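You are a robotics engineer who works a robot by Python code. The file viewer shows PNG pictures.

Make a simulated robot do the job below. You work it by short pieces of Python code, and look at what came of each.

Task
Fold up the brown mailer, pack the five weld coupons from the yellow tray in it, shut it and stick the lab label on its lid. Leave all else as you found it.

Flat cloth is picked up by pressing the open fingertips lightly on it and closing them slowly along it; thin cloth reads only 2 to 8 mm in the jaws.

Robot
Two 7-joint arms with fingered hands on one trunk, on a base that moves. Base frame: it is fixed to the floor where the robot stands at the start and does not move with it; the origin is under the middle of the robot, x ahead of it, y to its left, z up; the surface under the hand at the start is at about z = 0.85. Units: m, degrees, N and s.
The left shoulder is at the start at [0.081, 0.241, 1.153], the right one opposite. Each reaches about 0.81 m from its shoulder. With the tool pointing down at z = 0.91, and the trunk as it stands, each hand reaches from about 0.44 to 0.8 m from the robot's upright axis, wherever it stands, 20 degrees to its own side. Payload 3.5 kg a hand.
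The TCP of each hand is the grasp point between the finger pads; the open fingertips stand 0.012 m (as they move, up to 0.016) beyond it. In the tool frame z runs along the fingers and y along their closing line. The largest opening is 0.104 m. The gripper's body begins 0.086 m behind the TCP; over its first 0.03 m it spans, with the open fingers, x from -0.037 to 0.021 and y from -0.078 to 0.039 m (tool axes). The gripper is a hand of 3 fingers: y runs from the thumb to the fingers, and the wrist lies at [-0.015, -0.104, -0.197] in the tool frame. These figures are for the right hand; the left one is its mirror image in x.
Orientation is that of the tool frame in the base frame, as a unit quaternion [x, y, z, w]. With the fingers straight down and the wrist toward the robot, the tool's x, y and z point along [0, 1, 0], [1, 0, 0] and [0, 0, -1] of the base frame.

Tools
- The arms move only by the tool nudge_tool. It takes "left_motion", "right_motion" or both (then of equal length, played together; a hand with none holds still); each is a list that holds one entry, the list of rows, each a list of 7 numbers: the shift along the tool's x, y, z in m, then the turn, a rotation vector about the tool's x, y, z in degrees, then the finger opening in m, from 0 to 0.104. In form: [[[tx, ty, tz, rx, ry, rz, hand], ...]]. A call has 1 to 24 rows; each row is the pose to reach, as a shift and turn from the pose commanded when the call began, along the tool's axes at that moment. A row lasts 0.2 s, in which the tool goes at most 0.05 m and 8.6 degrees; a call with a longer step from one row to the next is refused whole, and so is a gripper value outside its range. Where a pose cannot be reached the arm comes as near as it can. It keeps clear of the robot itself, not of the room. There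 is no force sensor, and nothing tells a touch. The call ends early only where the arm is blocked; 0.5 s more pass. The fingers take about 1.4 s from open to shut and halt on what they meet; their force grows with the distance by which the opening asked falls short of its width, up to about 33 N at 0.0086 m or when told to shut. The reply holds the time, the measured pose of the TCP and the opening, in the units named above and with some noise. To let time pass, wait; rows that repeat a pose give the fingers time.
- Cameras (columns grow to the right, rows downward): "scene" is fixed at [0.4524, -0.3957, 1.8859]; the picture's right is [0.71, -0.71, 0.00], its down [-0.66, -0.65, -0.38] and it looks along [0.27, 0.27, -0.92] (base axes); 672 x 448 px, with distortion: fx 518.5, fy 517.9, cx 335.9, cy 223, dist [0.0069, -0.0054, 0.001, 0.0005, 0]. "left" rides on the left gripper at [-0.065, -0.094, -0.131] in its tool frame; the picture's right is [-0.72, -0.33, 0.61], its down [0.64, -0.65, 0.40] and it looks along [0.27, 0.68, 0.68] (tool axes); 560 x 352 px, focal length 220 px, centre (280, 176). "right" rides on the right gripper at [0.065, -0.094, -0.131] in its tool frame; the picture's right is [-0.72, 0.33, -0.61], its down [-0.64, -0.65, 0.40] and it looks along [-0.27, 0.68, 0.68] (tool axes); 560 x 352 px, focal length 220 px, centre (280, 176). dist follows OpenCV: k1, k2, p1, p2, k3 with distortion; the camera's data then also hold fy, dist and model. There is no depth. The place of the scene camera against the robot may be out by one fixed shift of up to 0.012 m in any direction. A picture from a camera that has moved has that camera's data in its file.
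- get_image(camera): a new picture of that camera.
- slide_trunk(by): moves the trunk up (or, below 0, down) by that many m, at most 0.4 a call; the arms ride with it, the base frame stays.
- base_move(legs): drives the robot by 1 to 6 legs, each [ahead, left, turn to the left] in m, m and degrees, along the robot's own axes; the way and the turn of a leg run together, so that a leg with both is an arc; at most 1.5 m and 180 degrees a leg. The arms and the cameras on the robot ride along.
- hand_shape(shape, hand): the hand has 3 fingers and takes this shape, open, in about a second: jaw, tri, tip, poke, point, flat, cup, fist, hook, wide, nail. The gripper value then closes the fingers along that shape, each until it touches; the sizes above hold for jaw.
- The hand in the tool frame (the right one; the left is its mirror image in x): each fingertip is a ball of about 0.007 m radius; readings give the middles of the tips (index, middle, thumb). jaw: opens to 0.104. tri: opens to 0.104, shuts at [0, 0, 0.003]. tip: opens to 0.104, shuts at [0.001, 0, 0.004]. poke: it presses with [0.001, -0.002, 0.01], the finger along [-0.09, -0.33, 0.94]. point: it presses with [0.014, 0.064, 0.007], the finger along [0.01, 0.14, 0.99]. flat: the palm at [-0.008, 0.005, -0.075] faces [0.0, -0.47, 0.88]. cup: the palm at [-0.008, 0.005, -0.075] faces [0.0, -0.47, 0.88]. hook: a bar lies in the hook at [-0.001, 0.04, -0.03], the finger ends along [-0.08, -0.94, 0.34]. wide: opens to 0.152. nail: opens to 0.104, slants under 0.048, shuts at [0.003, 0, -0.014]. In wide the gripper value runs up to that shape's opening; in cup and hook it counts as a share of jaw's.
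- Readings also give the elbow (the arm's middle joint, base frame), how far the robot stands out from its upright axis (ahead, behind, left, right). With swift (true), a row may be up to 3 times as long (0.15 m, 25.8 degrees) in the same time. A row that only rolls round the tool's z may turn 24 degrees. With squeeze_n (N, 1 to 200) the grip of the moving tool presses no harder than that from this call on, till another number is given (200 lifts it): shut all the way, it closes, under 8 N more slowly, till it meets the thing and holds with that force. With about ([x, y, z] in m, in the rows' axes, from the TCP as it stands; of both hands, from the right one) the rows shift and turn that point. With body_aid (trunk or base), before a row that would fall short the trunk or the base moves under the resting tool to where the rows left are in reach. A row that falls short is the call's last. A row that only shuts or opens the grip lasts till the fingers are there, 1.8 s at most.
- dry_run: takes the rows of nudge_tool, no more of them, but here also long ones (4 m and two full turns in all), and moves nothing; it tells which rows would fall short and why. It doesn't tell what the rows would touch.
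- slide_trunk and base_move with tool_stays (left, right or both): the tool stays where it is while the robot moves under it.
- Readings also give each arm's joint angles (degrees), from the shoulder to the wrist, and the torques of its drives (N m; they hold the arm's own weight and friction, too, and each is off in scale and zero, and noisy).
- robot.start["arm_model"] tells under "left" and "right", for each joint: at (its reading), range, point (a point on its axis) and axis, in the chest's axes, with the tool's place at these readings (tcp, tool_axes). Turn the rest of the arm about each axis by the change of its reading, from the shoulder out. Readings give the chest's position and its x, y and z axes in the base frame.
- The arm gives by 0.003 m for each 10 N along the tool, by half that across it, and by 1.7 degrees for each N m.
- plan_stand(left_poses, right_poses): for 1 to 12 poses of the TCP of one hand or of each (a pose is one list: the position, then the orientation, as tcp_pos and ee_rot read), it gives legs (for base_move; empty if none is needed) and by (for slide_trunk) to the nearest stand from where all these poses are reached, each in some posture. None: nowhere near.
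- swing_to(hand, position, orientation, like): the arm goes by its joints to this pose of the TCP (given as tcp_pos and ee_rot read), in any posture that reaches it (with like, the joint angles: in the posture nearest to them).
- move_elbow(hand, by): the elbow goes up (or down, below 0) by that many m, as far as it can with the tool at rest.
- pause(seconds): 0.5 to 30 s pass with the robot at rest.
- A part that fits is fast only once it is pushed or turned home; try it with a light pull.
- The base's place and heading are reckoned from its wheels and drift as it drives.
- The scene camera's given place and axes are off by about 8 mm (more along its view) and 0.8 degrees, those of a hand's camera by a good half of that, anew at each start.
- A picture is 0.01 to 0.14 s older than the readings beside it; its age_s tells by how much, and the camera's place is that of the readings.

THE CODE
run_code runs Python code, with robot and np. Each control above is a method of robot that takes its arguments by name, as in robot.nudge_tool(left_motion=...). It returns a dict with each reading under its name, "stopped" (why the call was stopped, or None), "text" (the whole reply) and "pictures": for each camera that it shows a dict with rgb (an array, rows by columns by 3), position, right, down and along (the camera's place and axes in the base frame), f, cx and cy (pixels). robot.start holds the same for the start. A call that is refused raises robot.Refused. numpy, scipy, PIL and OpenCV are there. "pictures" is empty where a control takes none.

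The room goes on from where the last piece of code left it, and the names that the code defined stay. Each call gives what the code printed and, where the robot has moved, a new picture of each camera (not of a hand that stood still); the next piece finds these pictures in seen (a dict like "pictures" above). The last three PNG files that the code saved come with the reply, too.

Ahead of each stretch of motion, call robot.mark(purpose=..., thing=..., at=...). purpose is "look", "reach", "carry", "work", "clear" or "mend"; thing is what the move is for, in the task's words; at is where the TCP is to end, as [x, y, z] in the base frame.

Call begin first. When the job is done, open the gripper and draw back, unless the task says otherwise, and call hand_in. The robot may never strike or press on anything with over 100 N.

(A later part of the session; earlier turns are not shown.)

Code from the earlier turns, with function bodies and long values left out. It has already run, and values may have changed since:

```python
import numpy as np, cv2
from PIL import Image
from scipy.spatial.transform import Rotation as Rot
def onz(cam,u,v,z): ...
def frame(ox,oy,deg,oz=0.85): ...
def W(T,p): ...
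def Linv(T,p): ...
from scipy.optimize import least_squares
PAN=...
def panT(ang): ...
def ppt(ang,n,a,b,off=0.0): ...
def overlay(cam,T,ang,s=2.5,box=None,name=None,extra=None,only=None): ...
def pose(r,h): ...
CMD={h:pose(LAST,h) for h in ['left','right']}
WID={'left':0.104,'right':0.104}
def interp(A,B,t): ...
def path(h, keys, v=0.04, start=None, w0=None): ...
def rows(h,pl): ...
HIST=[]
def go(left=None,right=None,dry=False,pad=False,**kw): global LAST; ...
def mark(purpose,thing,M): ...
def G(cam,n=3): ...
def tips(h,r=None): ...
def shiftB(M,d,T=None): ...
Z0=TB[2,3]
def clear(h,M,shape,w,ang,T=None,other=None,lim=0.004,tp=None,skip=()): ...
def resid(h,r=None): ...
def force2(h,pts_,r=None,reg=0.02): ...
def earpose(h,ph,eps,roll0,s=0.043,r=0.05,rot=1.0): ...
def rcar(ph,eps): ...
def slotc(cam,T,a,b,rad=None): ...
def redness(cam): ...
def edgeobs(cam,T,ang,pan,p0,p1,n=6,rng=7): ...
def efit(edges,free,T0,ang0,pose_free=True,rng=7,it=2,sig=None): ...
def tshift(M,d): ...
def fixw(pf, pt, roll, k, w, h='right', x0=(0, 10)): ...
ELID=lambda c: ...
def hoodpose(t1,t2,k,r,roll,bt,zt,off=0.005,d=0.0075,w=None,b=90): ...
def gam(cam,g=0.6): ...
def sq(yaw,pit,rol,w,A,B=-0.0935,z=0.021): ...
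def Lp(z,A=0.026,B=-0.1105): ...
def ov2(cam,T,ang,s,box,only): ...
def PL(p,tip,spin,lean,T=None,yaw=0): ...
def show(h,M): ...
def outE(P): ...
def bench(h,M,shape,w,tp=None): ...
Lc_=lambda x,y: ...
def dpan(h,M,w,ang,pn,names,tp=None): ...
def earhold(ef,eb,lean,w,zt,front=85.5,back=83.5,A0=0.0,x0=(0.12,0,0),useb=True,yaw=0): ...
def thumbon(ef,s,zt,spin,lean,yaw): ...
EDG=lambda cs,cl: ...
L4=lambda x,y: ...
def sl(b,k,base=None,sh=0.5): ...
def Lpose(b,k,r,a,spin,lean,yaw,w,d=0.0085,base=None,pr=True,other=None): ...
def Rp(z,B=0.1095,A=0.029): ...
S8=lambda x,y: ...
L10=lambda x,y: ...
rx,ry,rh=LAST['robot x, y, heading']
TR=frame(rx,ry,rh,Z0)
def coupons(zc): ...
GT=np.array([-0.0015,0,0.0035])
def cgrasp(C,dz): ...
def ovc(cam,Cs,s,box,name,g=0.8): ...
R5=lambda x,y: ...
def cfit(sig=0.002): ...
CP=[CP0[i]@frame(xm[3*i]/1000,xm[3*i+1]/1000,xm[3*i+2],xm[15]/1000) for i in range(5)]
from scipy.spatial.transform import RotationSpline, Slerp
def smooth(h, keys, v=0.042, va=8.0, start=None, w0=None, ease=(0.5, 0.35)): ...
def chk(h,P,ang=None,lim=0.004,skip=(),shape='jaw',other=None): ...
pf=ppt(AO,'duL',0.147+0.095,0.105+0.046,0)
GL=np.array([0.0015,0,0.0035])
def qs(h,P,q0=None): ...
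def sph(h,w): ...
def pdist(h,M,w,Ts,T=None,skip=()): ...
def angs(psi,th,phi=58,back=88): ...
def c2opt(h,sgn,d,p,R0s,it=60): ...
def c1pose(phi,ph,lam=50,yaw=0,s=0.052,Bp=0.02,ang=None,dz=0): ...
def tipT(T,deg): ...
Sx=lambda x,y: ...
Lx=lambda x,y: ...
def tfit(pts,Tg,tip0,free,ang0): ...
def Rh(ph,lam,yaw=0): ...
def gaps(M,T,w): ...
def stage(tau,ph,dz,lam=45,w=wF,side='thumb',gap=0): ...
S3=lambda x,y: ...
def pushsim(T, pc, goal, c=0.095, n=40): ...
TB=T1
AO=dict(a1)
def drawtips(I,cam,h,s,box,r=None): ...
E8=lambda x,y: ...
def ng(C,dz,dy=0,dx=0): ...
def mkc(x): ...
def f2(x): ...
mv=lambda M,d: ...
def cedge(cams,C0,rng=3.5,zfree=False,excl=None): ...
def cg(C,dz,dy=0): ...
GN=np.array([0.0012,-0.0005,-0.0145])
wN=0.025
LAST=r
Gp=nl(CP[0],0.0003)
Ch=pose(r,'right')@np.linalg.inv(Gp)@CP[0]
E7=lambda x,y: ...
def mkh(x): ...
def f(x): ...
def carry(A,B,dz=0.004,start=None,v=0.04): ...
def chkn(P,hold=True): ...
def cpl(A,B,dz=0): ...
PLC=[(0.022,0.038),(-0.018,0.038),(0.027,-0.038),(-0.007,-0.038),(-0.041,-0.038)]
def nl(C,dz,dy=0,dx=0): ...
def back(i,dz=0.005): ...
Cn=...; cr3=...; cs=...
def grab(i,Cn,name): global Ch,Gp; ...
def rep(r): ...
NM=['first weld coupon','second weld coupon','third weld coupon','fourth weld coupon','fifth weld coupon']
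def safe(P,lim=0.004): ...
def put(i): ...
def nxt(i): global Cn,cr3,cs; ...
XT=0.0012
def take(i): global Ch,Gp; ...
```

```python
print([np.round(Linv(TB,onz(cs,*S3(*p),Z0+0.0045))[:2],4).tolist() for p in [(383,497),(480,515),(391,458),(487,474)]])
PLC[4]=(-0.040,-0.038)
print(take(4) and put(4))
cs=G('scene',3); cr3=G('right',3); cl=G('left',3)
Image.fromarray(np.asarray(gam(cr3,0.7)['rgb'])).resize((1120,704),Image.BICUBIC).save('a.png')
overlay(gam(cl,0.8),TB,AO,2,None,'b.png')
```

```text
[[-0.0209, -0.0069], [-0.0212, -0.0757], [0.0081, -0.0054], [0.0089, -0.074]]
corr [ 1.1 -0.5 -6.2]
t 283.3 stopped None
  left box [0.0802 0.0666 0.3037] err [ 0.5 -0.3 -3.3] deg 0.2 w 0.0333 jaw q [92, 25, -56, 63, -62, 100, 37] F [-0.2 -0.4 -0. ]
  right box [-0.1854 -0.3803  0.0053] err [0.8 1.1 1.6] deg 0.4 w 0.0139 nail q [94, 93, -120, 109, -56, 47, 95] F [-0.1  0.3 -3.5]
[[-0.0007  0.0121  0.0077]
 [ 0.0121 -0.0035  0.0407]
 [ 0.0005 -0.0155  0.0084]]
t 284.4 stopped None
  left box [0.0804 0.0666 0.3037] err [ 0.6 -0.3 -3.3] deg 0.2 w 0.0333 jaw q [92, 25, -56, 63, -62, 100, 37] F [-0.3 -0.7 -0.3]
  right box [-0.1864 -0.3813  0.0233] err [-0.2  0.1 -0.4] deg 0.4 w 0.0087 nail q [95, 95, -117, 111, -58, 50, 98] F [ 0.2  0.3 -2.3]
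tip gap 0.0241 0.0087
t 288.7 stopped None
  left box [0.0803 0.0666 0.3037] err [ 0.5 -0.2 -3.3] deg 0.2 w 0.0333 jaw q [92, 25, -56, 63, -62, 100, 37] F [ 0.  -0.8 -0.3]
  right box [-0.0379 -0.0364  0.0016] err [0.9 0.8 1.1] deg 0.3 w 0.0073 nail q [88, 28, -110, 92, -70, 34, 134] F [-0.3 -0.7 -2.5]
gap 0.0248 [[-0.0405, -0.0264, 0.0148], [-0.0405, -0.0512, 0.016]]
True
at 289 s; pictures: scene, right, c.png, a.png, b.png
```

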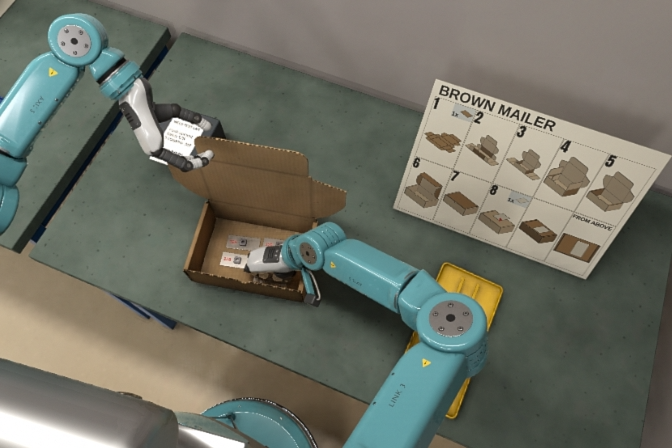

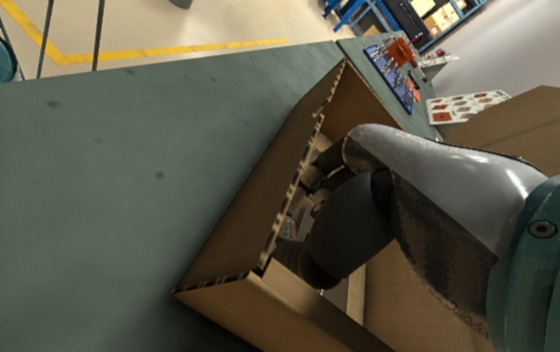

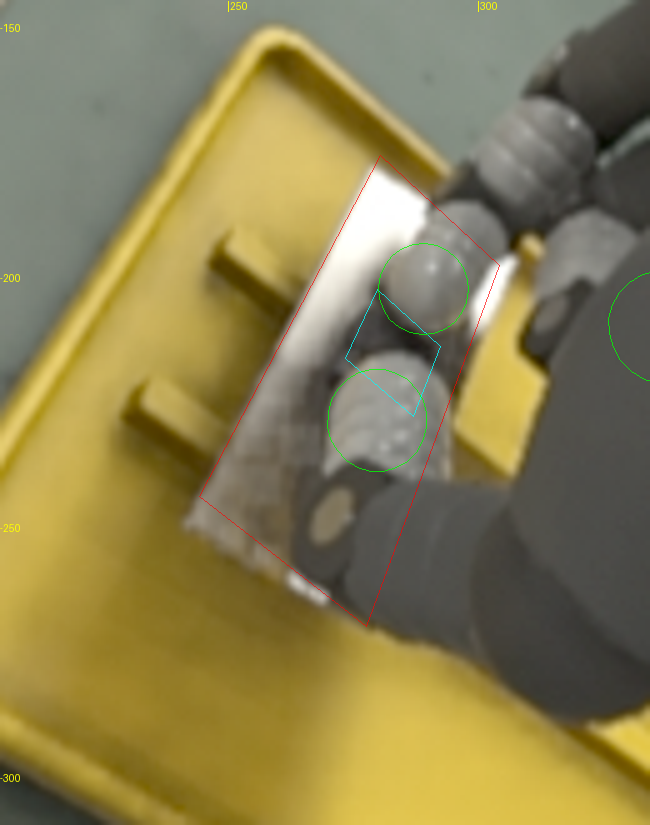

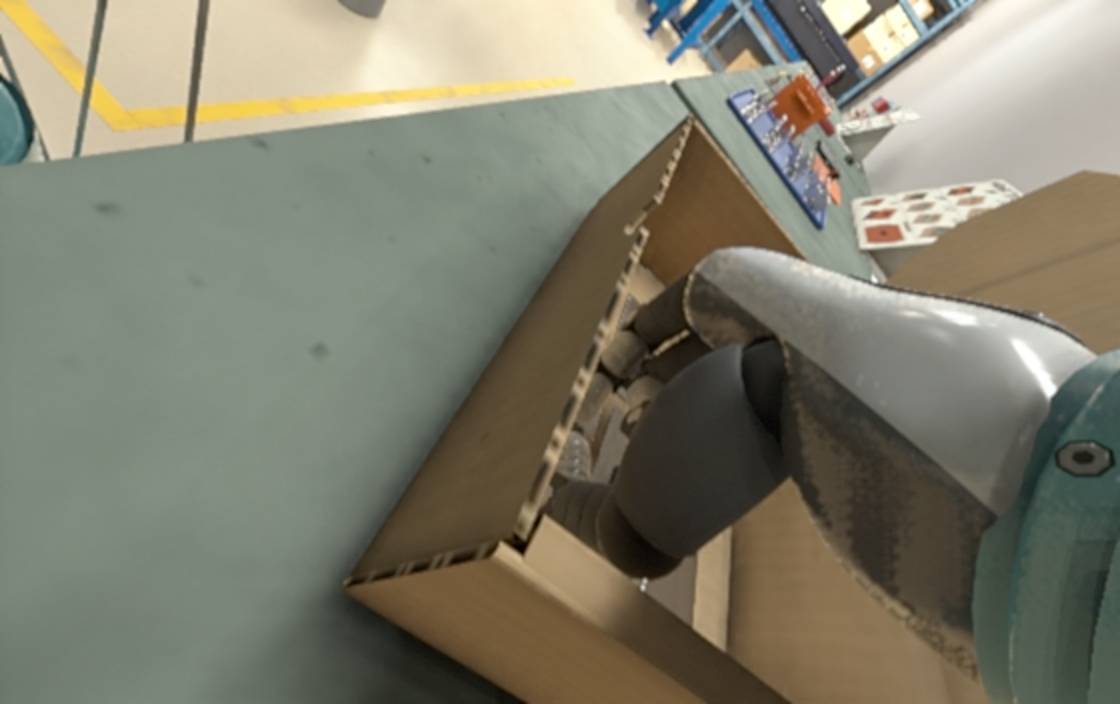

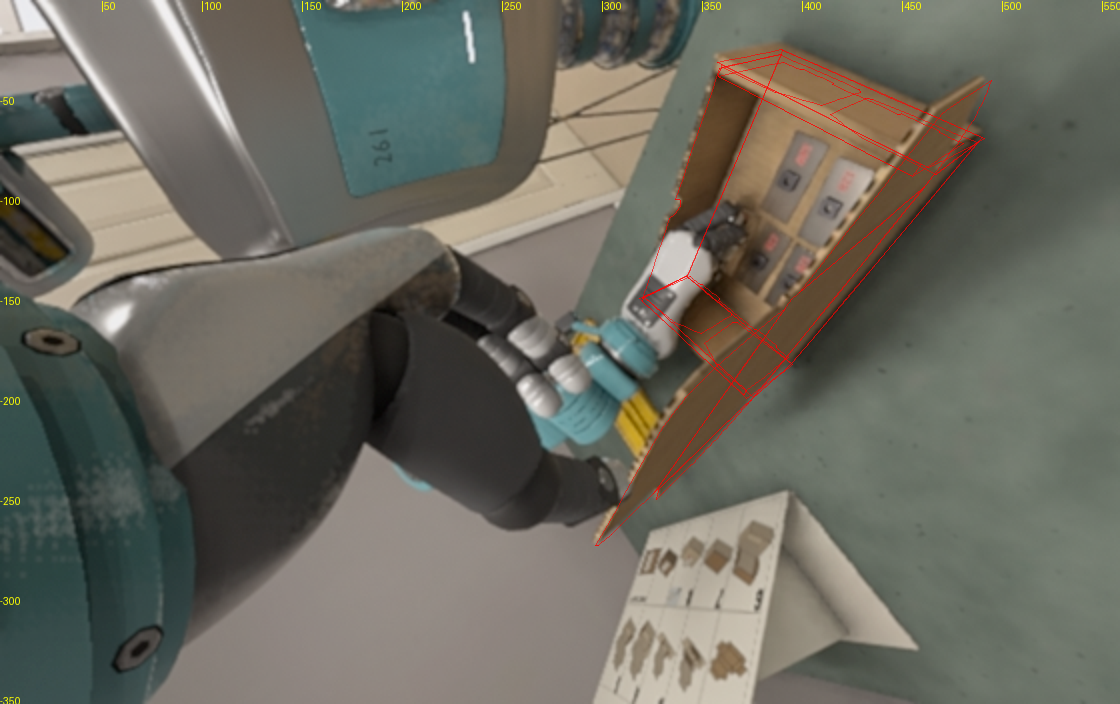

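```python
print(AO)
Rp=cpl(*PLC[4],0.0)
phs=lambda phi:np.interp(phi,[0,30,60,90,120],[17,39,60,87,114]); yws=lambda phi:np.interp(phi,[0,30,60,90],[10,6,3,0])
S0,_a=c1pose(0,17,50,10)
PA=path('left',[(tshift(S0,(0,0,-0.022)),0.034,0.02),(S0,0.034,0.012)])
for M,w in PA: print(np.round(Linv(TB,M[:3,3]),3),clear('left',M,'jaw',w,AO,lim=0.01))
ARC=[c1pose(p,phs(p),50,yws(p)) for p in [8,16,25,34,43,52,61,70,78,86,94,102,110,116,121]]
for M,a in ARC[::2]: print(a['tuck'],clear('left',M,'jaw',0.004,a,lim=0.03,skip=('tuck',),other=('right',Rp,'nail',0.01)),'| R',clear('right',Rp,'nail',0.01,a,lim=0.03,skip=('table','base','front','inR','outR','stR','feR','beR')))
_=go(left=PA+[(M,0.0) for M,a in ARC],dry=True)
```

```text
{'front': 91, 'back': np.float64(85.44338043691829), 'lid': np.float64(-1.2990058084092717), 'feR': 90, 'beR': 90, 'feL': 90, 'beL': 90, 'outR': 90, 'stR': 90, 'inR': 91, 'outL': 90, 'stL': 90, 'inL': 91, 'duL': np.float64(-0.03943204159296494)}
[0.086 0.053 0.295] thumb1|tuck:9
[0.092 0.039 0.284] thumb1|tuck:6
[0.095 0.031 0.277] thumb1|tuck:8 thumb2|tuck:8
[0.099 0.024 0.27 ] thumb2|tuck:9
8  | R 
25  | R 
43  | R 
61  | R 
78  | R 
94  | R wrist|tuck:30
110  | R wrist|tuck:27
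121 index1|lid:26 | R wrist|tuck:30
19 rows; every row is in reach
left fingertips at the last pose, as now bent (base frame): [[0.624, 0.034, 1.025], [0.621, 0.018, 1.02], [0.606, 0.017, 1.067]]
at 289 s; pictures: scene
```

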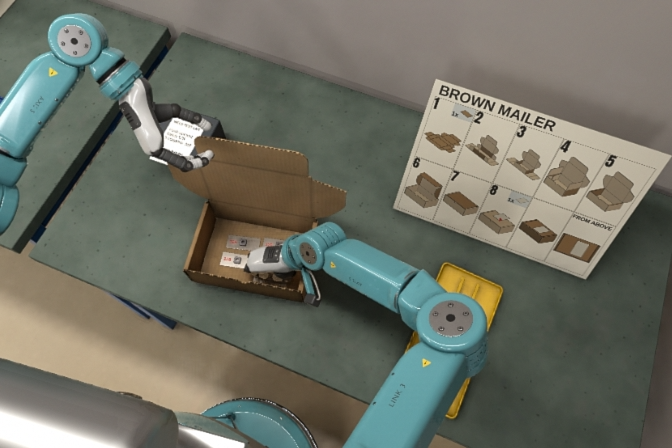

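```python
up=lambda M,z=0.002:shiftB(M,(0,0,z))
mark('reach','tuck flap of the mailer',S0)
r=go(left=[(up(M),w) for M,w in PA],right=[(cpl(*PLC[4],0.0015),0.0),(Rp,0.0)],pad=True)
print(tips('left'))
mark('work','tuck flap of the mailer',ARC[-1][0])
M1=up(c1pose(4,18,50,10)[0])
r=go(left=[(M1,0.02),(M1,0.0)]+[(up(M,0.0015),0.0) for M,a in ARC],squeeze_n=25)
cs=G('scene',3); cr3=G('right',3); cl=G('left',3); print(tips('left'))
overlay(gam(cs,0.8),TB,ARC[-1][1],3,(130,100,430,370),'a.png'); overlay(gam(cl,0.8),TB,ARC[-1][1],2,None,'b.png')
```

```text
t 290.0 stopped None
  left box [0.1001 0.0243 0.2699] err [ 1.2  0.8 -2.2] deg 0.1 w 0.0333 jaw q [91, 17, -59, 54, -66, 96, 32] F [ 0.3 -0.6 -0.2]
  right box [-0.0374 -0.0365 -0.0013] err [1.4 0.7 1.2] deg 0.4 w 0.0081 nail q [88, 28, -110, 92, -70, 34, 134] F [-0.2 -0.8 -9.1]
[[0.07935268 0.02128606 0.25549117]
 [0.07795362 0.01028756 0.2677176 ]
 [0.12461286 0.0261254  0.27595155]]
t 294.7 stopped None
  left box [0.0457 0.0213 0.1969] err [-0.7 -2.3  0.6] deg 0.8 w 0.0001 jaw q [35, 33, -46, 125, -164, 50, 10] F [ 5.3  1.4 -2.9]
  right box [-0.037  -0.0369 -0.0017] err [1.8 0.3 0.8] deg 0.3 w 0.0092 nail q [89, 28, -112, 92, -68, 34, 133] F [-1.2 -0.5 -7.7]
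[[0.05293755 0.02177393 0.19719725]
 [0.03930258 0.01236837 0.19239277]
 [0.04327243 0.02052908 0.20544624]]
at 295 s; pictures: scene, left, a.png, b.png
```

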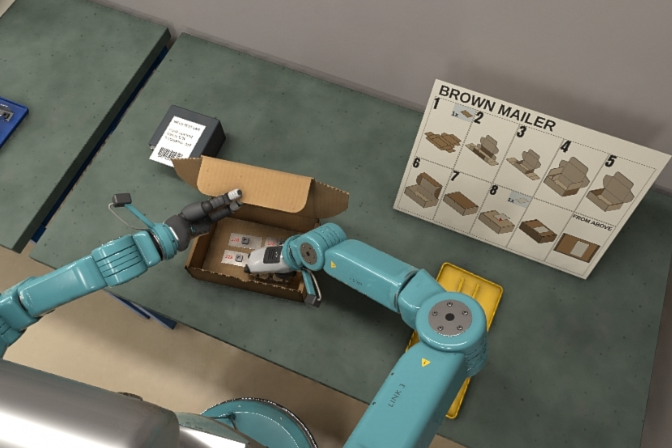

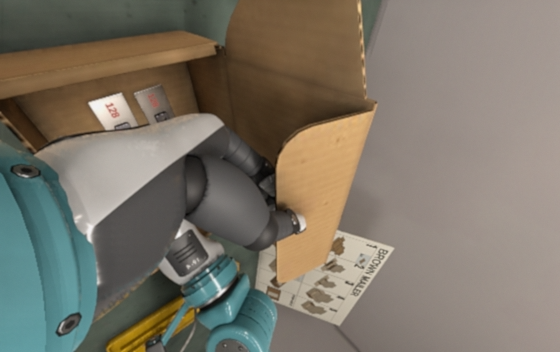

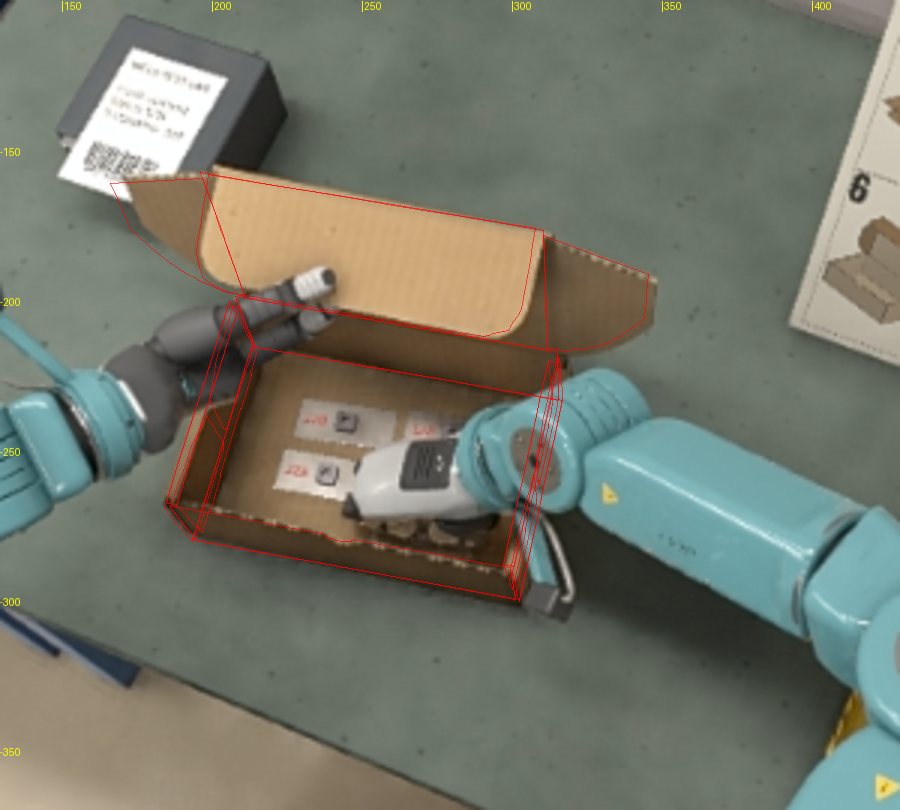

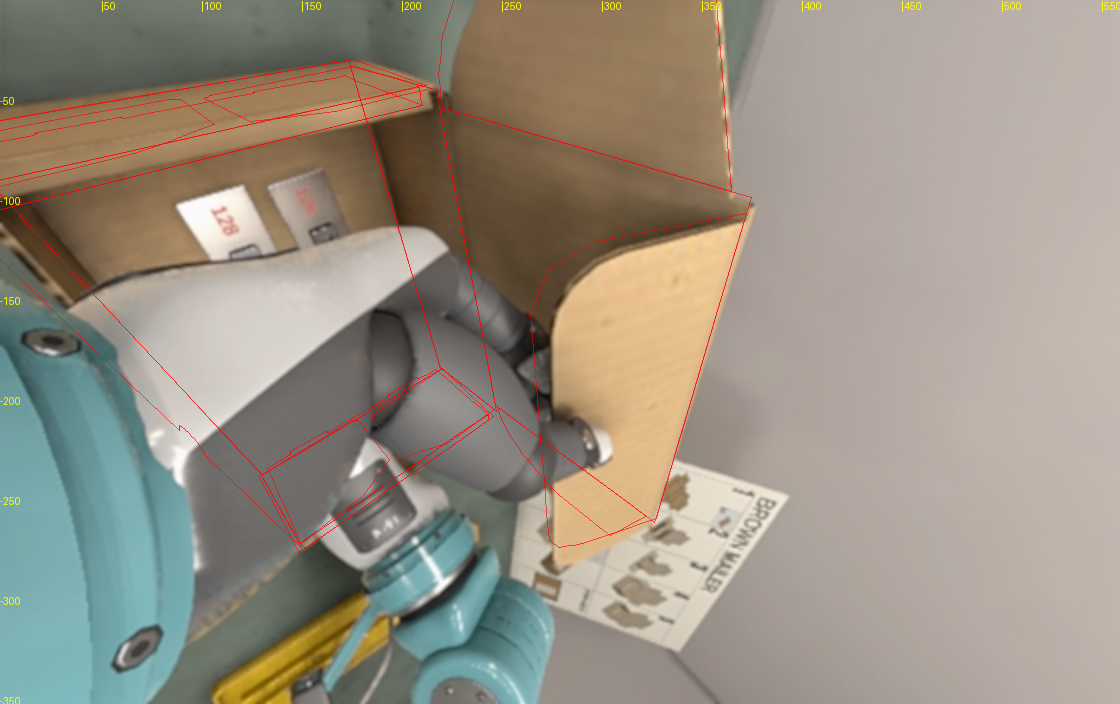

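```python
T1,a1=efit([e for e in ELID(cs) if e[1]!='tuck']+[(cs,'front',(-0.147,0.03),(-0.147,0.1)),(cs,'tuck',(0.359,-0.07),(0.359,-0.01)),(cs,'lid',(0.291,-0.09),(0.291,0.09))],['lid','tuck'],TB,dict(AO,tuck=117),rng=4,sig=(3,3,2))
print(Linv(TR,T1[:3,3]),np.degrees(np.arctan2(T1[1,0],T1[0,0]))-rh)
def angs(psi,th,phi=55,back=86): return dict(AO,back=back,lid=th+90-back,duL=psi,duR=psi,tuck=phi)
ST=[(0,-5),(22,-3),(45,0),(68,2),(94,5),(93,25),(91,46)]
def c2opt(h,d,p,R0s,it=25,T=None):
    T=TB if T is None else T
    s=1 if h=='left' else -1; fl='duL' if s>0 else 'duR'; g=GL if s>0 else GT
    AS=[angs(*t) for t in ST]; TS=[panT(a) for a in AS]
    PP=[ppt(a,fl,0.147+d,s*(0.105+p)) for a in AS]; NN=[-Tt[fl][:3,2] for Tt in TS]
    sh=Linv(T,W(TR,[0.081,s*0.241,1.153-Z0]))
    def Ms(x):
        o=[]
        for i in range(len(ST)):
            R=Rot.from_rotvec(x[3*i:3*i+3]).as_matrix()@R0s[i]; M=np.eye(4); M[:3,:3]=R; M[:3,3]=PP[i]-R@g; o.append(T@M)
        return o
    def f(x):
        o=[]; MM=Ms(x)
        for i,M in enumerate(MM):
            R=T[:3,:3].T@M[:3,:3]; o+=list((-R[:,1]-NN[i])*3)
            for (Mx,w) in [(M,0.004)]+([(tshift(M,(0,0,-0.025)),0.02)] if i==len(ST)-1 else []):
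                dd,P,Rr,N=pdist(h,Mx,w,TS[i],T); tip=np.char.endswith(N,'1')
                for n,v in dd.items():
                    vv=v[~tip]+0.008 if n==fl else v-(0.015 if n=='table' else 0)
                    o.append(max(0,0.010-vv.min())*400)
                wr=np.linalg.norm(P[N=='wrist'][0]-sh); o.append(max(0,0.27-wr)*200); o.append(max(0,wr-0.515)*200)
            if i: o+=list(Rot.from_matrix(M[:3,:3]@MM[i-1][:3,:3].T).as_rotvec()*2)
        return np.r_[o,x*0.3]
    so=least_squares(f,np.zeros(3*len(ST)),max_nfev=it); MM=Ms(so.x)
    for i,M in enumerate(MM):
        R=T[:3,:3].T@M[:3,:3]; print(ST[i],'skew',round(np.degrees(np.arccos(-R[:,1]@NN[i]))),'z',np.round(R[:,2],2),'y',np.round(R[:,1],2),clear(h,M,'jaw',0.004,AS[i],T=T,lim=0.012,skip=(fl,)))
    return [T[:3,:3].T@M[:3,:3] for M in MM]
def mir(R): S=np.diag([1,-1,1.]); return S@R@np.diag([-1,1,1.])
RB=[(TB[:3,:3].T@PL(pf,GL,180,l,yaw=y)[:3,:3]) for y,l in ((22,58),(32,60),(47,62),(64,64),(80,68),(80,80),(82,88))]
dP,pP=0.095,0.049
RL=c2opt('left',dP,pP,RB,T=T1); RR=c2opt('right',dP,pP,[mir(R) for R in RL],T=T1)
def c2pose(h,k,T=None,ang=None):
    T=TB if T is None else T; s=1 if h=='left' else -1; Rs=RL if s>0 else RR
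    ps,th=[np.interp(k,range(len(ST)),[t[j] for t in ST]) for j in (0,1)]; a=angs(ps,th) if ang is None else ang
    R=Slerp(np.arange(len(ST)),Rot.from_matrix(np.array(Rs)))(k).as_matrix()
    M=np.eye(4); M[:3,:3]=R; M[:3,3]=ppt(a,'duL' if s>0 else 'duR',0.147+dP,s*(0.105+pP))-R@(GL if s>0 else GT); return T@M,a
_=qs('left',[c2pose('left',k,T1)[0] for k in range(7)],[95,44,-104,73,-17,71,11]); _=qs('right',[c2pose('right',k,T1)[0] for k in range(7)],[95,44,-104,73,-17,71,11])
```

```text
n 29 shift [ 2.45 -2.41 -1.66] {'lid': np.float64(-0.8), 'tuck': np.float64(117.0)} rms 0.2
[0.47474782 0.00644412 0.        ] 1.5801160443274398
(0, -5) skew 24 z [ 0.38 -0.9  -0.21] y [-0.92 -0.39 -0.02] 
(22, -3) skew 6 z [ 0.45 -0.86 -0.23] y [-0.89 -0.46  0.02] 
(45, 0) skew 1 z [ 0.68 -0.67 -0.28] y [-0.7  -0.71  0.02] 
(68, 2) skew 4 z [ 0.85 -0.41 -0.34] y [-0.43 -0.9   0.03] 
(94, 5) skew 19 z [ 0.89 -0.27 -0.36] y [-0.24 -0.96  0.14] 
(93, 25) skew 13 z [ 0.98 -0.17  0.11] y [-0.18 -0.98  0.07] 
(91, 46) skew 26 z [ 0.91 -0.41 -0.01] y [-0.41 -0.91 -0.09] index3|front:10 index2|front:12 index3|stL:12 index3|inL:12
(0, -5) skew 28 z [ 0.45  0.87 -0.19] y [-0.89  0.46 -0.02] 
(22, -3) skew 7 z [ 0.47  0.86 -0.17] y [-0.87  0.48  0.02] 
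(45, 0) skew 1 z [ 0.71  0.68 -0.15] y [-0.69  0.72  0.  ] 
(68, 2) skew 2 z [ 0.91  0.4  -0.08] y [-0.4   0.92 -0.  ] 
(94, 5) skew 10 z [0.99 0.1  0.04] y [-0.1   0.99  0.04] 
(93, 25) skew 9 z [0.99 0.11 0.1 ] y [-0.11  0.99  0.03] 
(91, 46) skew 22 z [ 0.94  0.35 -0.01] y [-0.34  0.93 -0.09] index3|front:10
[ 82  40 -91  51 -13  88  -8] 0 0.0 mg 27 wr [0.12  0.366 0.227] el [-0.146  0.411  0.299]
[ 79  48 -87  68 -14  76  -2] 0 0.0 mg 39 wr [0.083 0.365 0.227] el [-0.175  0.449  0.296]
[ 75  62 -85  98 -17  43   6] 0 0.0 mg 46 wr [-0.004  0.345  0.237] el [-0.228  0.499  0.303]
[ 79  67 -93 119 -25   8  21] 0 0.0 mg 25 wr [-0.079  0.299  0.245] el [-0.245  0.513  0.317]
[ 76  63 -94 127 -20 -14  21] 0 0.0 mg 17 wr [-0.117  0.258  0.235] el [-0.234  0.503  0.303]
[ 30  56 -66 123 -90 -25  42] 0 0.0 mg 21 wr [-0.175  0.243  0.124] el [-0.298  0.485  0.192]
[  50   64  -86  120 -115  -18   73] 0 0.0 mg 24 wr [-0.154  0.282  0.129] el [-0.273  0.506  0.247]
[ 82  37 -90  49 -12  87  -9] 0 0.0 mg 28 wr [ 0.082 -0.379  0.221] el [-0.188 -0.396  0.294]
[ 78  43 -86  62 -13  80  -6] 0 0.0 mg 35 wr [ 0.055 -0.376  0.216] el [-0.212 -0.423  0.287]
[ 70  58 -81  93 -12  47  -6] 0 0.0 mg 51 wr [-0.033 -0.352  0.212] el [-0.275 -0.474  0.282]
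[ 52  61 -69 115  -3  12 -22] 0 0.0 mg 29 wr [-0.117 -0.297  0.197] el [-0.318 -0.484  0.251]
[ 20  43 -41 124  -9 -11 -40] 0 0.0 mg 20 wr [-0.171 -0.223  0.166] el [-0.368 -0.421  0.139]
[  8  40 -36 123 -17  -2 -43] 0 0.0 mg 21 wr [-0.197 -0.225  0.129] el [-0.411 -0.406  0.12 ]
[ 23  55 -52 120 -12   7 -38] 0 0.0 mg 24 wr [-0.181 -0.267  0.129] el [-0.373 -0.463  0.184]
at 295 s; pictures: none, as the robot has not moved
```

```python
TB=T1; AO=dict(a1)
ST=[(0,-5),(22,-3),(45,0),(68,2),(94,5),(93,25),(91,45)]
def setR(ls,ys):
    global RL,RR
    RL=[(TB[:3,:3].T@PL(pf,GL,180,l,yaw=y)[:3,:3]) for y,l in zip(ys,ls)]; RR=[mir(R) for R in RL]
setR([72,72,72,73,75,79,83],[24,31,46,64,80,80,79])
for h in ('left','right'):
    for k in range(7):
        M,a=c2pose(h,k); fl='duL' if h=='left' else 'duR'
        print(h,k,clear(h,M,'jaw',0.004,a,lim=0.02,skip=(fl,'lid')),'|',clear(h,M,'jaw',0.004,a,lim=0.002,skip=[n for n in PAN if n!=fl]),'| wr',round(np.linalg.norm(Linv(TR,W(M,[0,-0.104,-0.197]))-[0.081,0.241 if h=='left' else -0.241,0.302]),3))
    print('rel',clear(h,tshift(M,(0,0,-0.028)),'jaw',0.02,a,lim=0.02))
AOp=dict(AO,tuck=55)
# left: ease back, open, withdraw, go to flap
back_=[(up(c1pose(p,ph,50,0)[0],0.001),w) for p,ph,w in [(108,107,0.0),(94,99,0.0),(80,91,0.0),(68,83,0.0)]]
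Mr=back_[-1][0]; back_+=[(Mr,0.034)]
preL=tshift(c2pose('left',0)[0],(0,0,-0.04))
PL2=smooth('left',[(tshift(Mr,(0,0,-0.06)),0.034),(interp(shiftB(Mr,(-0.03,0.25,-0.02)),preL,0.45),0.034),(shiftB(tshift(preL,(0,0,-0.035)),(-0.02,0,0)),0.034),(preL,0.034)],start=Mr,w0=0.034)
print('--');chk('left',PL2,AOp,lim=0.012)
seq=back_[1::2]+PL2[1::2]+[(c2pose('left',k)[0],0.03) for k in np.arange(0,6.1,1)]
print(len(seq),robot.dry_run(left_motion=rows('left',seq))['text'])
```

```text
left 0  | thumb1|duL:-2 middle1|duL:-0 index1|duL:0 thumb2|duL:0 | wr 0.513
left 1  | thumb1|duL:-0 middle1|duL:1 index1|duL:1 | wr 0.466
left 2  | thumb1|duL:0 middle1|duL:1 index1|duL:1 | wr 0.387
left 3  | thumb1|duL:0 index1|duL:1 middle1|duL:1 | wr 0.306
left 4  | thumb1|duL:0 index1|duL:0 index2|duL:0 middle2|duL:1 middle1|duL:2 | wr 0.252
left 5  | thumb1|duL:0 index1|duL:0 index2|duL:1 middle2|duL:1 middle1|duL:2 | wr 0.241
left 6 index1|stL:19 index1|inL:19 index3|front:19 index2|stL:20 index2|inL:20 | thumb1|duL:0 index1|duL:1 index2|duL:1 middle2|duL:1 middle1|duL:1 | wr 0.256
rel middle1|duL:6 index1|duL:7 thumb1|duL:14 index2|duL:16 middle2|duL:17
right 0  | thumb1|duR:-2 middle1|duR:-0 index1|duR:0 thumb2|duR:0 | wr 0.528
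right 1  | thumb1|duR:-0 middle1|duR:1 index1|duR:1 | wr 0.481
right 2  | thumb1|duR:0 middle1|duR:1 index1|duR:1 | wr 0.402
right 3  | thumb1|duR:0 index1|duR:1 middle1|duR:1 | wr 0.32
right 4  | thumb1|duR:0 index1|duR:0 index2|duR:0 middle2|duR:1 middle1|duR:2 | wr 0.264
right 5  | thumb1|duR:0 index1|duR:0 index2|duR:1 middle2|duR:1 middle1|duR:2 | wr 0.253
right 6 index1|stR:19 index1|inR:19 index3|front:19 index2|stR:20 index2|inR:20 | thumb1|duR:0 index1|duR:1 index2|duR:1 middle2|duR:1 middle1|duR:1 | wr 0.266
rel middle1|duR:6 index1|duR:7 thumb1|duR:14 index2|duR:16 middle2|duR:17
--
0 [0.031 0.046 0.243] 0.034 20 thumb1|tuck:-2 thumb2|tuck:10
1 [0.02  0.085 0.24 ] 0.034 18 thumb1|tuck:6
2 [0.02  0.126 0.232] 0.034 21 
3 [0.026 0.162 0.223] 0.034 28 
4 [0.031 0.191 0.215] 0.034 36 
5 [0.035 0.211 0.209] 0.034 43 
6 [0.038 0.223 0.204] 0.034 39 
7 [0.039 0.23  0.2  ] 0.034 36 
8 [0.039 0.23  0.198] 0.034 33 
9 [0.039 0.226 0.195] 0.034 31 
10 [0.044 0.219 0.191] 0.034 28 
11 [0.057 0.205 0.185] 0.034 26 
12 [0.07  0.192 0.181] 0.034 26 
15 every row is in reach
left fingertips at the last pose, as now bent (base frame): [[0.515, 0.048, 0.948], [0.515, 0.049, 0.965], [0.509, 0.059, 0.954]]
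at 295 s; pictures: scene
```

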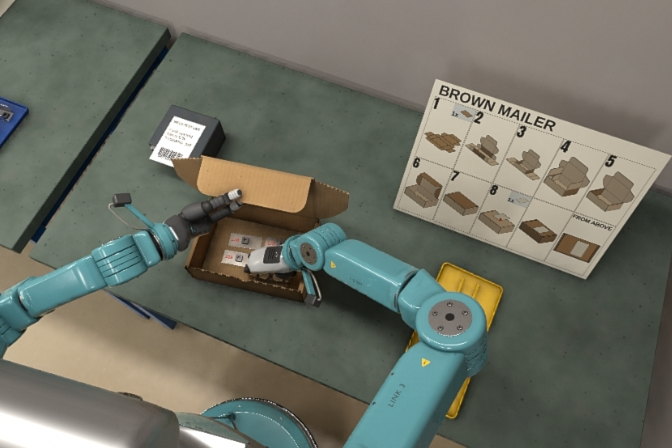

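```python
setR([72,72,72,73,75,79,83],[24,31,46,63,76,76,76])
back_=[(up(c1pose(p,ph,50,0)[0],0.001),w) for p,ph,w in [(106,106,0.0),(90,98,0.0),(74,90,0.0),(60,82,0.0)]]
Mr=back_[-1][0]; back_+=[(Mr,0.036)]
preL=shiftB(c2pose('left',0)[0],(-0.002,0.04,0.004)); preR=shiftB(c2pose('right',0)[0],(-0.002,-0.045,0.004))
def at(S,E,t,p): M=interp(S,E,t); M[:3,3]=W(TB,p); return M
PL2=smooth('left',[(tshift(Mr,(0,0,-0.055)),0.036),(at(Mr,preL,0.55,(0.02,0.21,0.22)),0.036),(at(Mr,preL,0.9,(0.07,0.215,0.18)),0.036),(preL,0.036)],start=Mr,w0=0.036,ease=(0.35,0.35))
chk('left',PL2,AOp,lim=0.012)
S=cpl(*PLC[4],0.002); s=Linv(TB,S[:3,3])
PR2=[(S,0.0),(S,wN)]+smooth('right',[(at(S,preR,0,(s[0],s[1],0.12)),wN),(at(S,preR,0.45,(-0.01,-0.2,0.15)),wN),(at(S,preR,0.9,(0.06,-0.225,0.17)),wN),(preR,wN)],start=S,w0=wN,ease=(0.35,0.35))
AOs=AO; AO=AOp; chkn(PR2,False); AO=AOs
print('open',clear('right',preR,'jaw',0.104,AOp,lim=0.03))
seq=PR2[1::2]+[(c2pose('right',k)[0],0.03) for k in np.arange(0,6.1,1)]+[(tshift(c2pose('right',6)[0],(0,0,-0.03)),0.03)]
print(len(seq),robot.dry_run(right_motion=rows('right',seq))['text'])
```

```text
0 [0.039 0.038 0.25 ] 0.036 22 thumb1|tuck:4 thumb2|tuck:10
1 [0.027 0.065 0.249] 0.036 20 thumb1|tuck:5
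2 [0.019 0.1   0.244] 0.036 21 thumb1|tuck:12
3 [0.017 0.127 0.239] 0.036 25 
4 [0.018 0.152 0.233] 0.036 30 
5 [0.021 0.173 0.227] 0.036 36 
6 [0.025 0.191 0.22 ] 0.036 43 
7 [0.032 0.205 0.212] 0.036 39 
8 [0.042 0.212 0.202] 0.036 35 
9 [0.055 0.213 0.192] 0.036 31 
10 [0.068 0.21  0.182] 0.036 27 
11 [0.078 0.204 0.176] 0.036 24 
12 [0.084 0.197 0.172] 0.036 22 
[-0.04  -0.038  0.014] 34 thumb3|inR:9 thumb2|inR:11 palm|front:11 
[-0.04  -0.038  0.014] 33 thumb3|inR:7 thumb2|inR:9 thumb3|feR:11 palm|front:11 thumb3|stR:12 
[-0.04  -0.038  0.032] 31 thumb3|inR:6 thumb3|stR:7 thumb2|inR:8 thumb2|stR:9 thumb3|feR:11 
[-0.04  -0.042  0.06 ] 30 thumb2|stR:12 thumb2|inR:12 
[-0.038 -0.053  0.097] 32  
[-0.035 -0.077  0.129] 40  
[-0.031 -0.107  0.145] 39  
[-0.026 -0.137  0.151] 39  
[-0.021 -0.162  0.155] 42  
[-0.014 -0.184  0.159] 45  
[-0.005 -0.201  0.162] 50  
[ 0.005 -0.214  0.165] 47  
[ 0.017 -0.222  0.168] 41  
[ 0.03  -0.226  0.17 ] 36  
[ 0.043 -0.229  0.172] 30  
[ 0.058 -0.227  0.174] 24  
[ 0.07  -0.222  0.175] 18  
[ 0.079 -0.216  0.176] 14  
open 
17 every row is in reach
right fingertips at the last pose, as now bent (base frame): [[0.59, -0.149, 0.958], [0.572, -0.19, 0.976], [0.607, -0.167, 0.96]]
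at 295 s; pictures: scene
```

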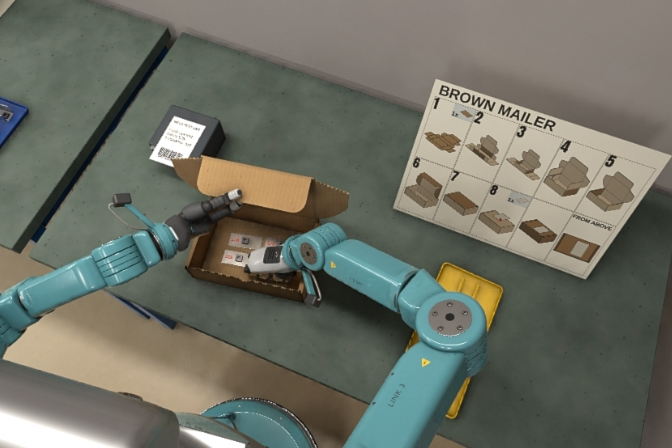

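```python
mark('clear','tuck flap of the mailer',Mr)
r=go(left=back_,right=[(Rp,0.0)]*3+[(S,0.0),(S,wN)])
if r['left_gripper_width']>0.028 and r['right_gripper_width']>0.02:
    PR2=smooth('right',[(at(S,preR,0,(s[0],s[1]+0.008,0.125)),wN),(at(S,preR,0.45,(-0.01,-0.2,0.15)),wN),(at(S,preR,0.9,(0.06,-0.225,0.17)),wN),(preR,wN)],start=S,w0=wN,ease=(0.35,0.35))
    mark('reach','dust flaps of the mailer',preR)
    r=go(left=PL2,right=PR2,pad=True)
    if not r['stopped']:
        r=robot.hand_shape(shape='jaw',hand='right'); WID['right']=0.104; LAST=r; HIST.append(r); rep(r)
    cs=G('scene',4); cr3=G('right',3); cl=G('left',3)
    overlay(gam(cs,0.8),TB,AOp,3,(130,100,430,370),'a.png'); overlay(gam(cl,0.8),TB,AOp,2,None,'b.png'); overlay(gam(cr3,0.8),TB,AOp,2,None,'c.png')
```

```text
t 296.8 stopped None
  left box [0.0507 0.0232 0.2453] err [ 1.  -0.4 -3.4] deg 0.2 w 0.0358 jaw q [58, 28, -40, 118, -122, 81, 19] F [-0.8  0.6  0.7]
  right box [-0.0392 -0.0371 -0.0012] err [-0.4  0.  -0.7] deg 0.2 w 0.025 nail q [90, 28, -112, 92, -69, 32, 135] F [ 0.9  0.1 -1. ]
t 300.5 stopped None
  left box [0.0844 0.1972 0.1699] err [ 0.5 -0.3 -2.5] deg 0.4 w 0.0366 jaw q [61, 31, -26, 50, -64, 107, 15] F [-0.  -0.5  0. ]
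  right box [ 0.0837 -0.2035  0.1705] err [-0.2 -1.  -1.9] deg 0.2 w 0.025 nail q [79, 32, -72, 35, -32, 103, 0] F [ 0.   1.2 -0.9]
t 301.4 stopped None
  left box [0.0843 0.1971 0.17  ] err [ 0.5 -0.4 -2.4] deg 0.4 w 0.0366 jaw q [61, 31, -26, 50, -64, 107, 15] F [ 0.3 -0.3  0.1]
  right box [ 0.0838 -0.2035  0.1702] err [-0.  -1.  -2.2] deg 0.2 w 0.0935 jaw q [79, 32, -72, 35, -32, 102, 0] F [ 0.  -0.1 -0.1]
at 302 s; pictures: scene, right, left, a.png, b.png, c.png
```

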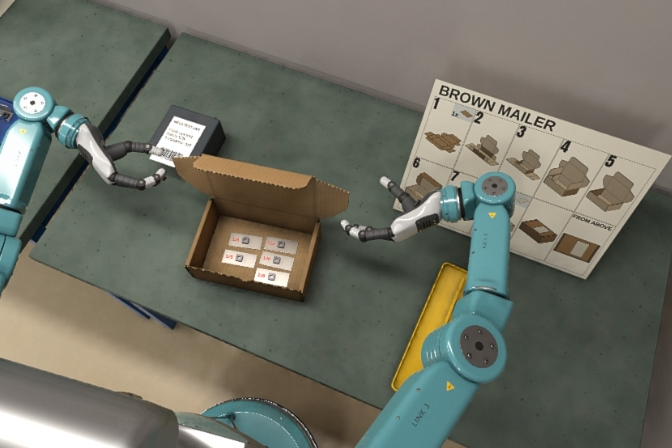

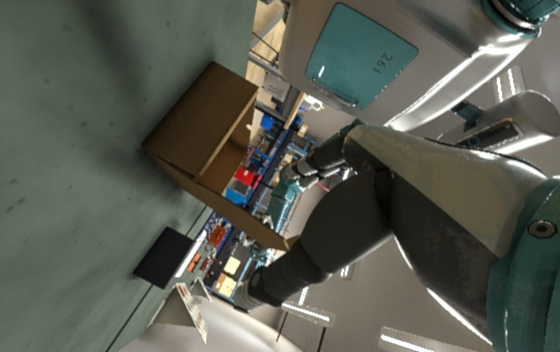

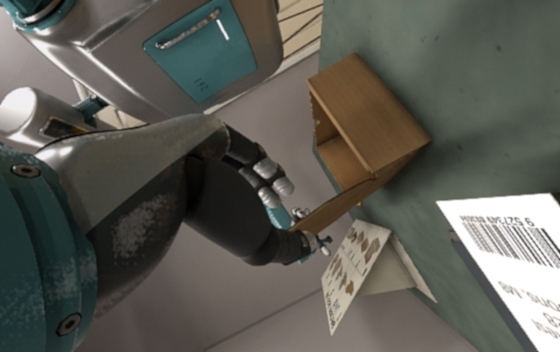

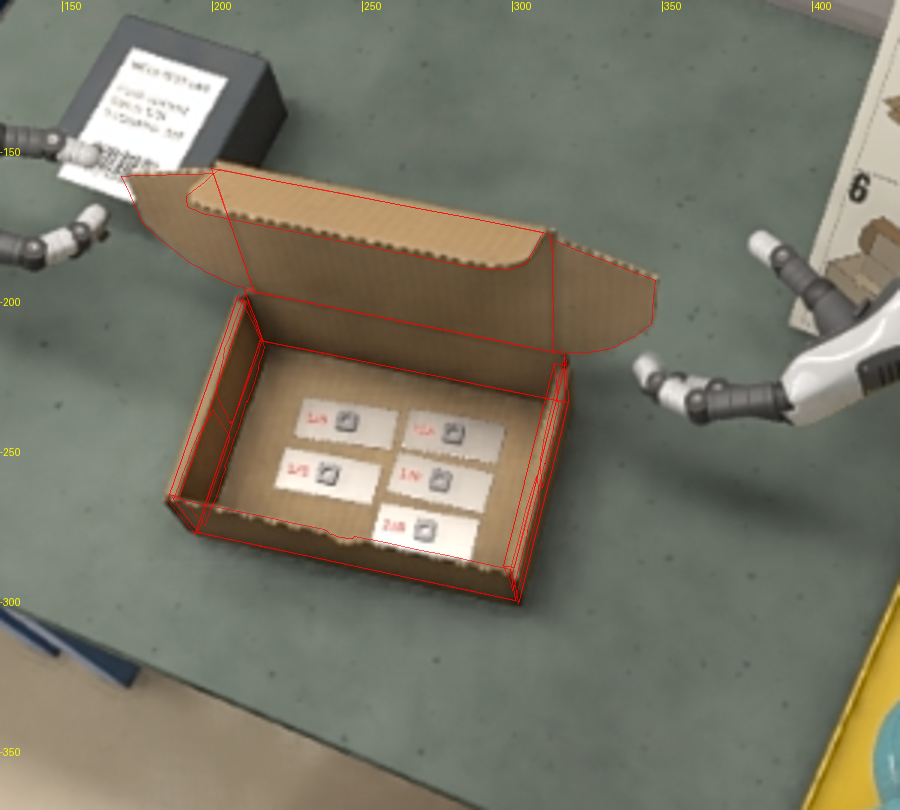

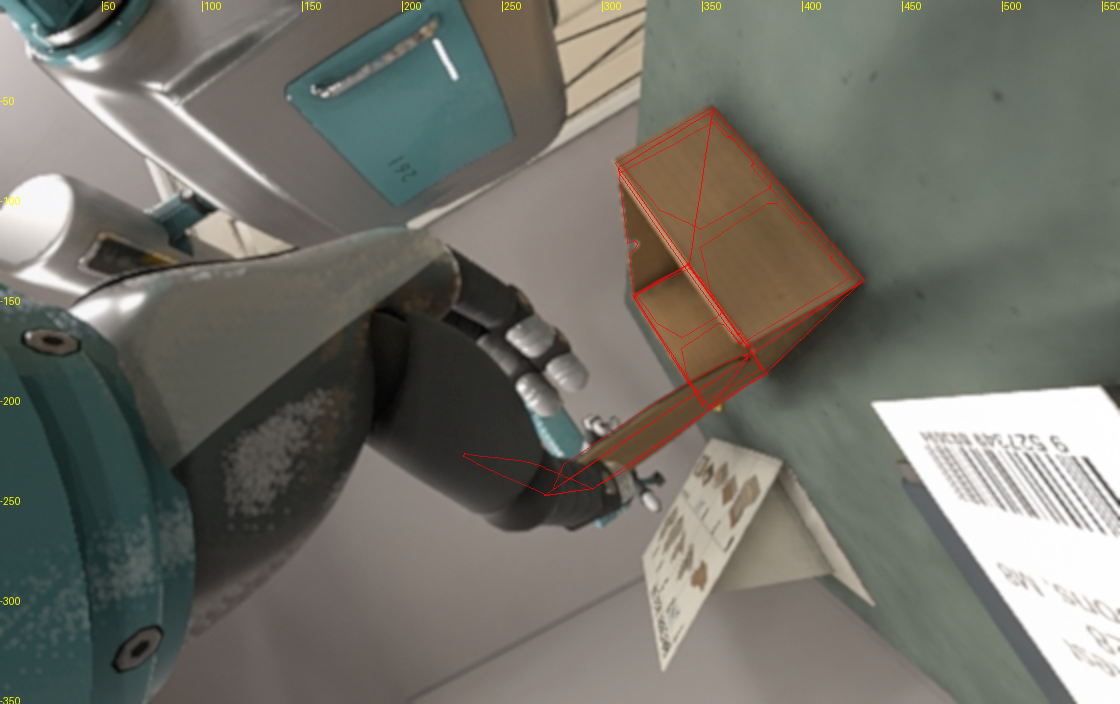

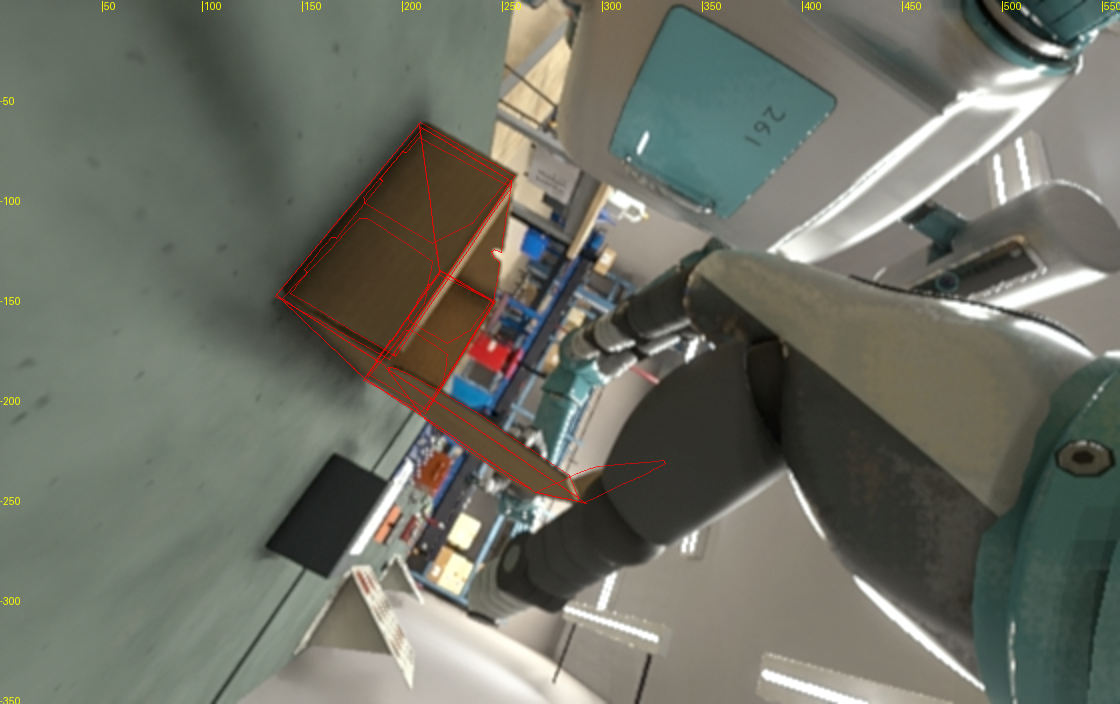

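```python
T1,a1=efit([e for e in ELID(cs) if e[1]!='tuck']+[(cs,'front',(-0.147,0.03),(-0.147,0.1)),(cs,'tuck',(0.359,-0.07),(0.359,0.07)),(cs,'lid',(0.291,-0.09),(0.291,0.09))],['lid','tuck'],TB,AOp,rng=3,sig=(2,2,1))
TB=T1; AO=dict(a1)
ST=[(0,-5),(22,-3),(46,-1),(72,1),(99,3),(98,24),(93,45)]
setR([72,72,72,73,75,79,83],[24,31,46,64,78,77,76])
def two_(k,w,dz=0.0015): return [(up(c2pose(h,k)[0],dz),w) for h in ('left','right')]
def unz(L): return [l[0] for l in L],[l[1] for l in L]
A0=[[(up(shiftB(c2pose(h,0)[0],(0,s*d,0.001))),w) for h,s in (('left',1),('right',-1))] for d,w in ((0.032,0.036),(0.018,0.036),(0.006,0.036))]
A1=[two_(0.1,0.036),two_(0.35,0.03),two_(0.35,0.0)]
A2=[two_(k,0.0) for k in np.linspace(0.7,4,10)]
for L in A0+A1[:2]: print(clear('left',L[0][0],'jaw',L[0][1],AO,lim=0.008),'|',clear('right',L[1][0],'jaw',L[1][1],AO,lim=0.008))
Pl,Pr=unz(A0+A1+A2+[two_(k,0.0) for k in np.linspace(4.3,6,6)])
rd=go(left=Pl,right=Pr,dry=True)
if 'every row is in reach' in rd['text'] and 'short' not in rd['text']:
    mark('reach','dust flaps of the mailer',A1[-1][1][0])
    r=go(*unz(A0+A1),squeeze_n=15); print(tips('left'),tips('right'))
    if not r['stopped']:
        mark('work','dust flaps of the mailer',A2[-1][1][0])
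        r=go(*unz(A2)); print(tips('left'),tips('right'))
    cs=G('scene',4); cr3=G('right',3); cl=G('left',3); a=c2pose('left',4)[1]
    overlay(gam(cs,0.8),TB,a,3,(130,100,430,370),'a.png'); overlay(gam(cl,0.8),TB,a,2,None,'b.png'); overlay(gam(cr3,0.8),TB,a,2,None,'c.png')
```

```text
n 28 shift [ 1.44 -0.24 -0.17] {'lid': np.float64(-1.4), 'tuck': np.float64(55.0)} rms 0.18
 | 
 | 
 | 
thumb1|duL:8 | thumb1|duR:8
thumb1|duL:-1 thumb2|duL:4 | thumb1|duR:-1 thumb2|duR:4
22 rows; every row is in reach
left fingertips at the last pose, as now bent (base frame): [[0.525, 0.027, 0.95], [0.527, 0.028, 0.967], [0.507, 0.075, 0.956]]
right fingertips at the last pose, as now bent (base frame): [[0.587, -0.082, 0.951], [0.588, -0.079, 0.968], [0.671, -0.162, 0.957]]
t 307.5 stopped None
  left box [0.0782 0.1566 0.168 ] err [ 0.2 -0.3 -2.5] deg 0.2 w 0.0014 jaw q [56, 30, -25, 61, -64, 98, 21] F [1.  0.  0.3]
  right box [ 0.078  -0.1568  0.1694] err [ 0.1  0.2 -1.1] deg 0.5 w 0.0003 jaw q [76, 36, -71, 52, -32, 89, 6] F [ 0.7 -0.1  0.3]
[[0.07749829 0.15554295 0.16228771]
 [0.0788244  0.14999176 0.17730356]
 [0.09052035 0.1603647  0.1679962 ]] [[ 0.07535829 -0.15222492  0.1645148 ]
 [ 0.07601051 -0.14981228  0.1788746 ]
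 [ 0.08761908 -0.15789743  0.16828916]]
t 310.1 stopped None
  left box [0.0217 0.1008 0.1673] err [-0.4  2.7 -0.1] deg 0.4 w 0.0001 jaw q [16, 31, -19, 129, -129, 44, 88] F [ 1.6 -2.3 -1.8]
  right box [ 0.0224 -0.0985  0.1682] err [ 0.3 -0.3  0.8] deg 0.5 w 0.0 jaw q [94, 56, -115, 126, -36, -23, 34] F [ 1.   3.3 -3.7]
[[0.02350572 0.09983673 0.16293773]
 [0.02730541 0.09851849 0.17584837]
 [0.02642002 0.11220461 0.16782365]] [[ 0.0245977  -0.09348846  0.16349658]
 [ 0.02784951 -0.09299141  0.17939087]
 [ 0.02601649 -0.10526625  0.16816998]]
at 310 s; pictures: scene, right, left, a.png, b.png, c.png
```

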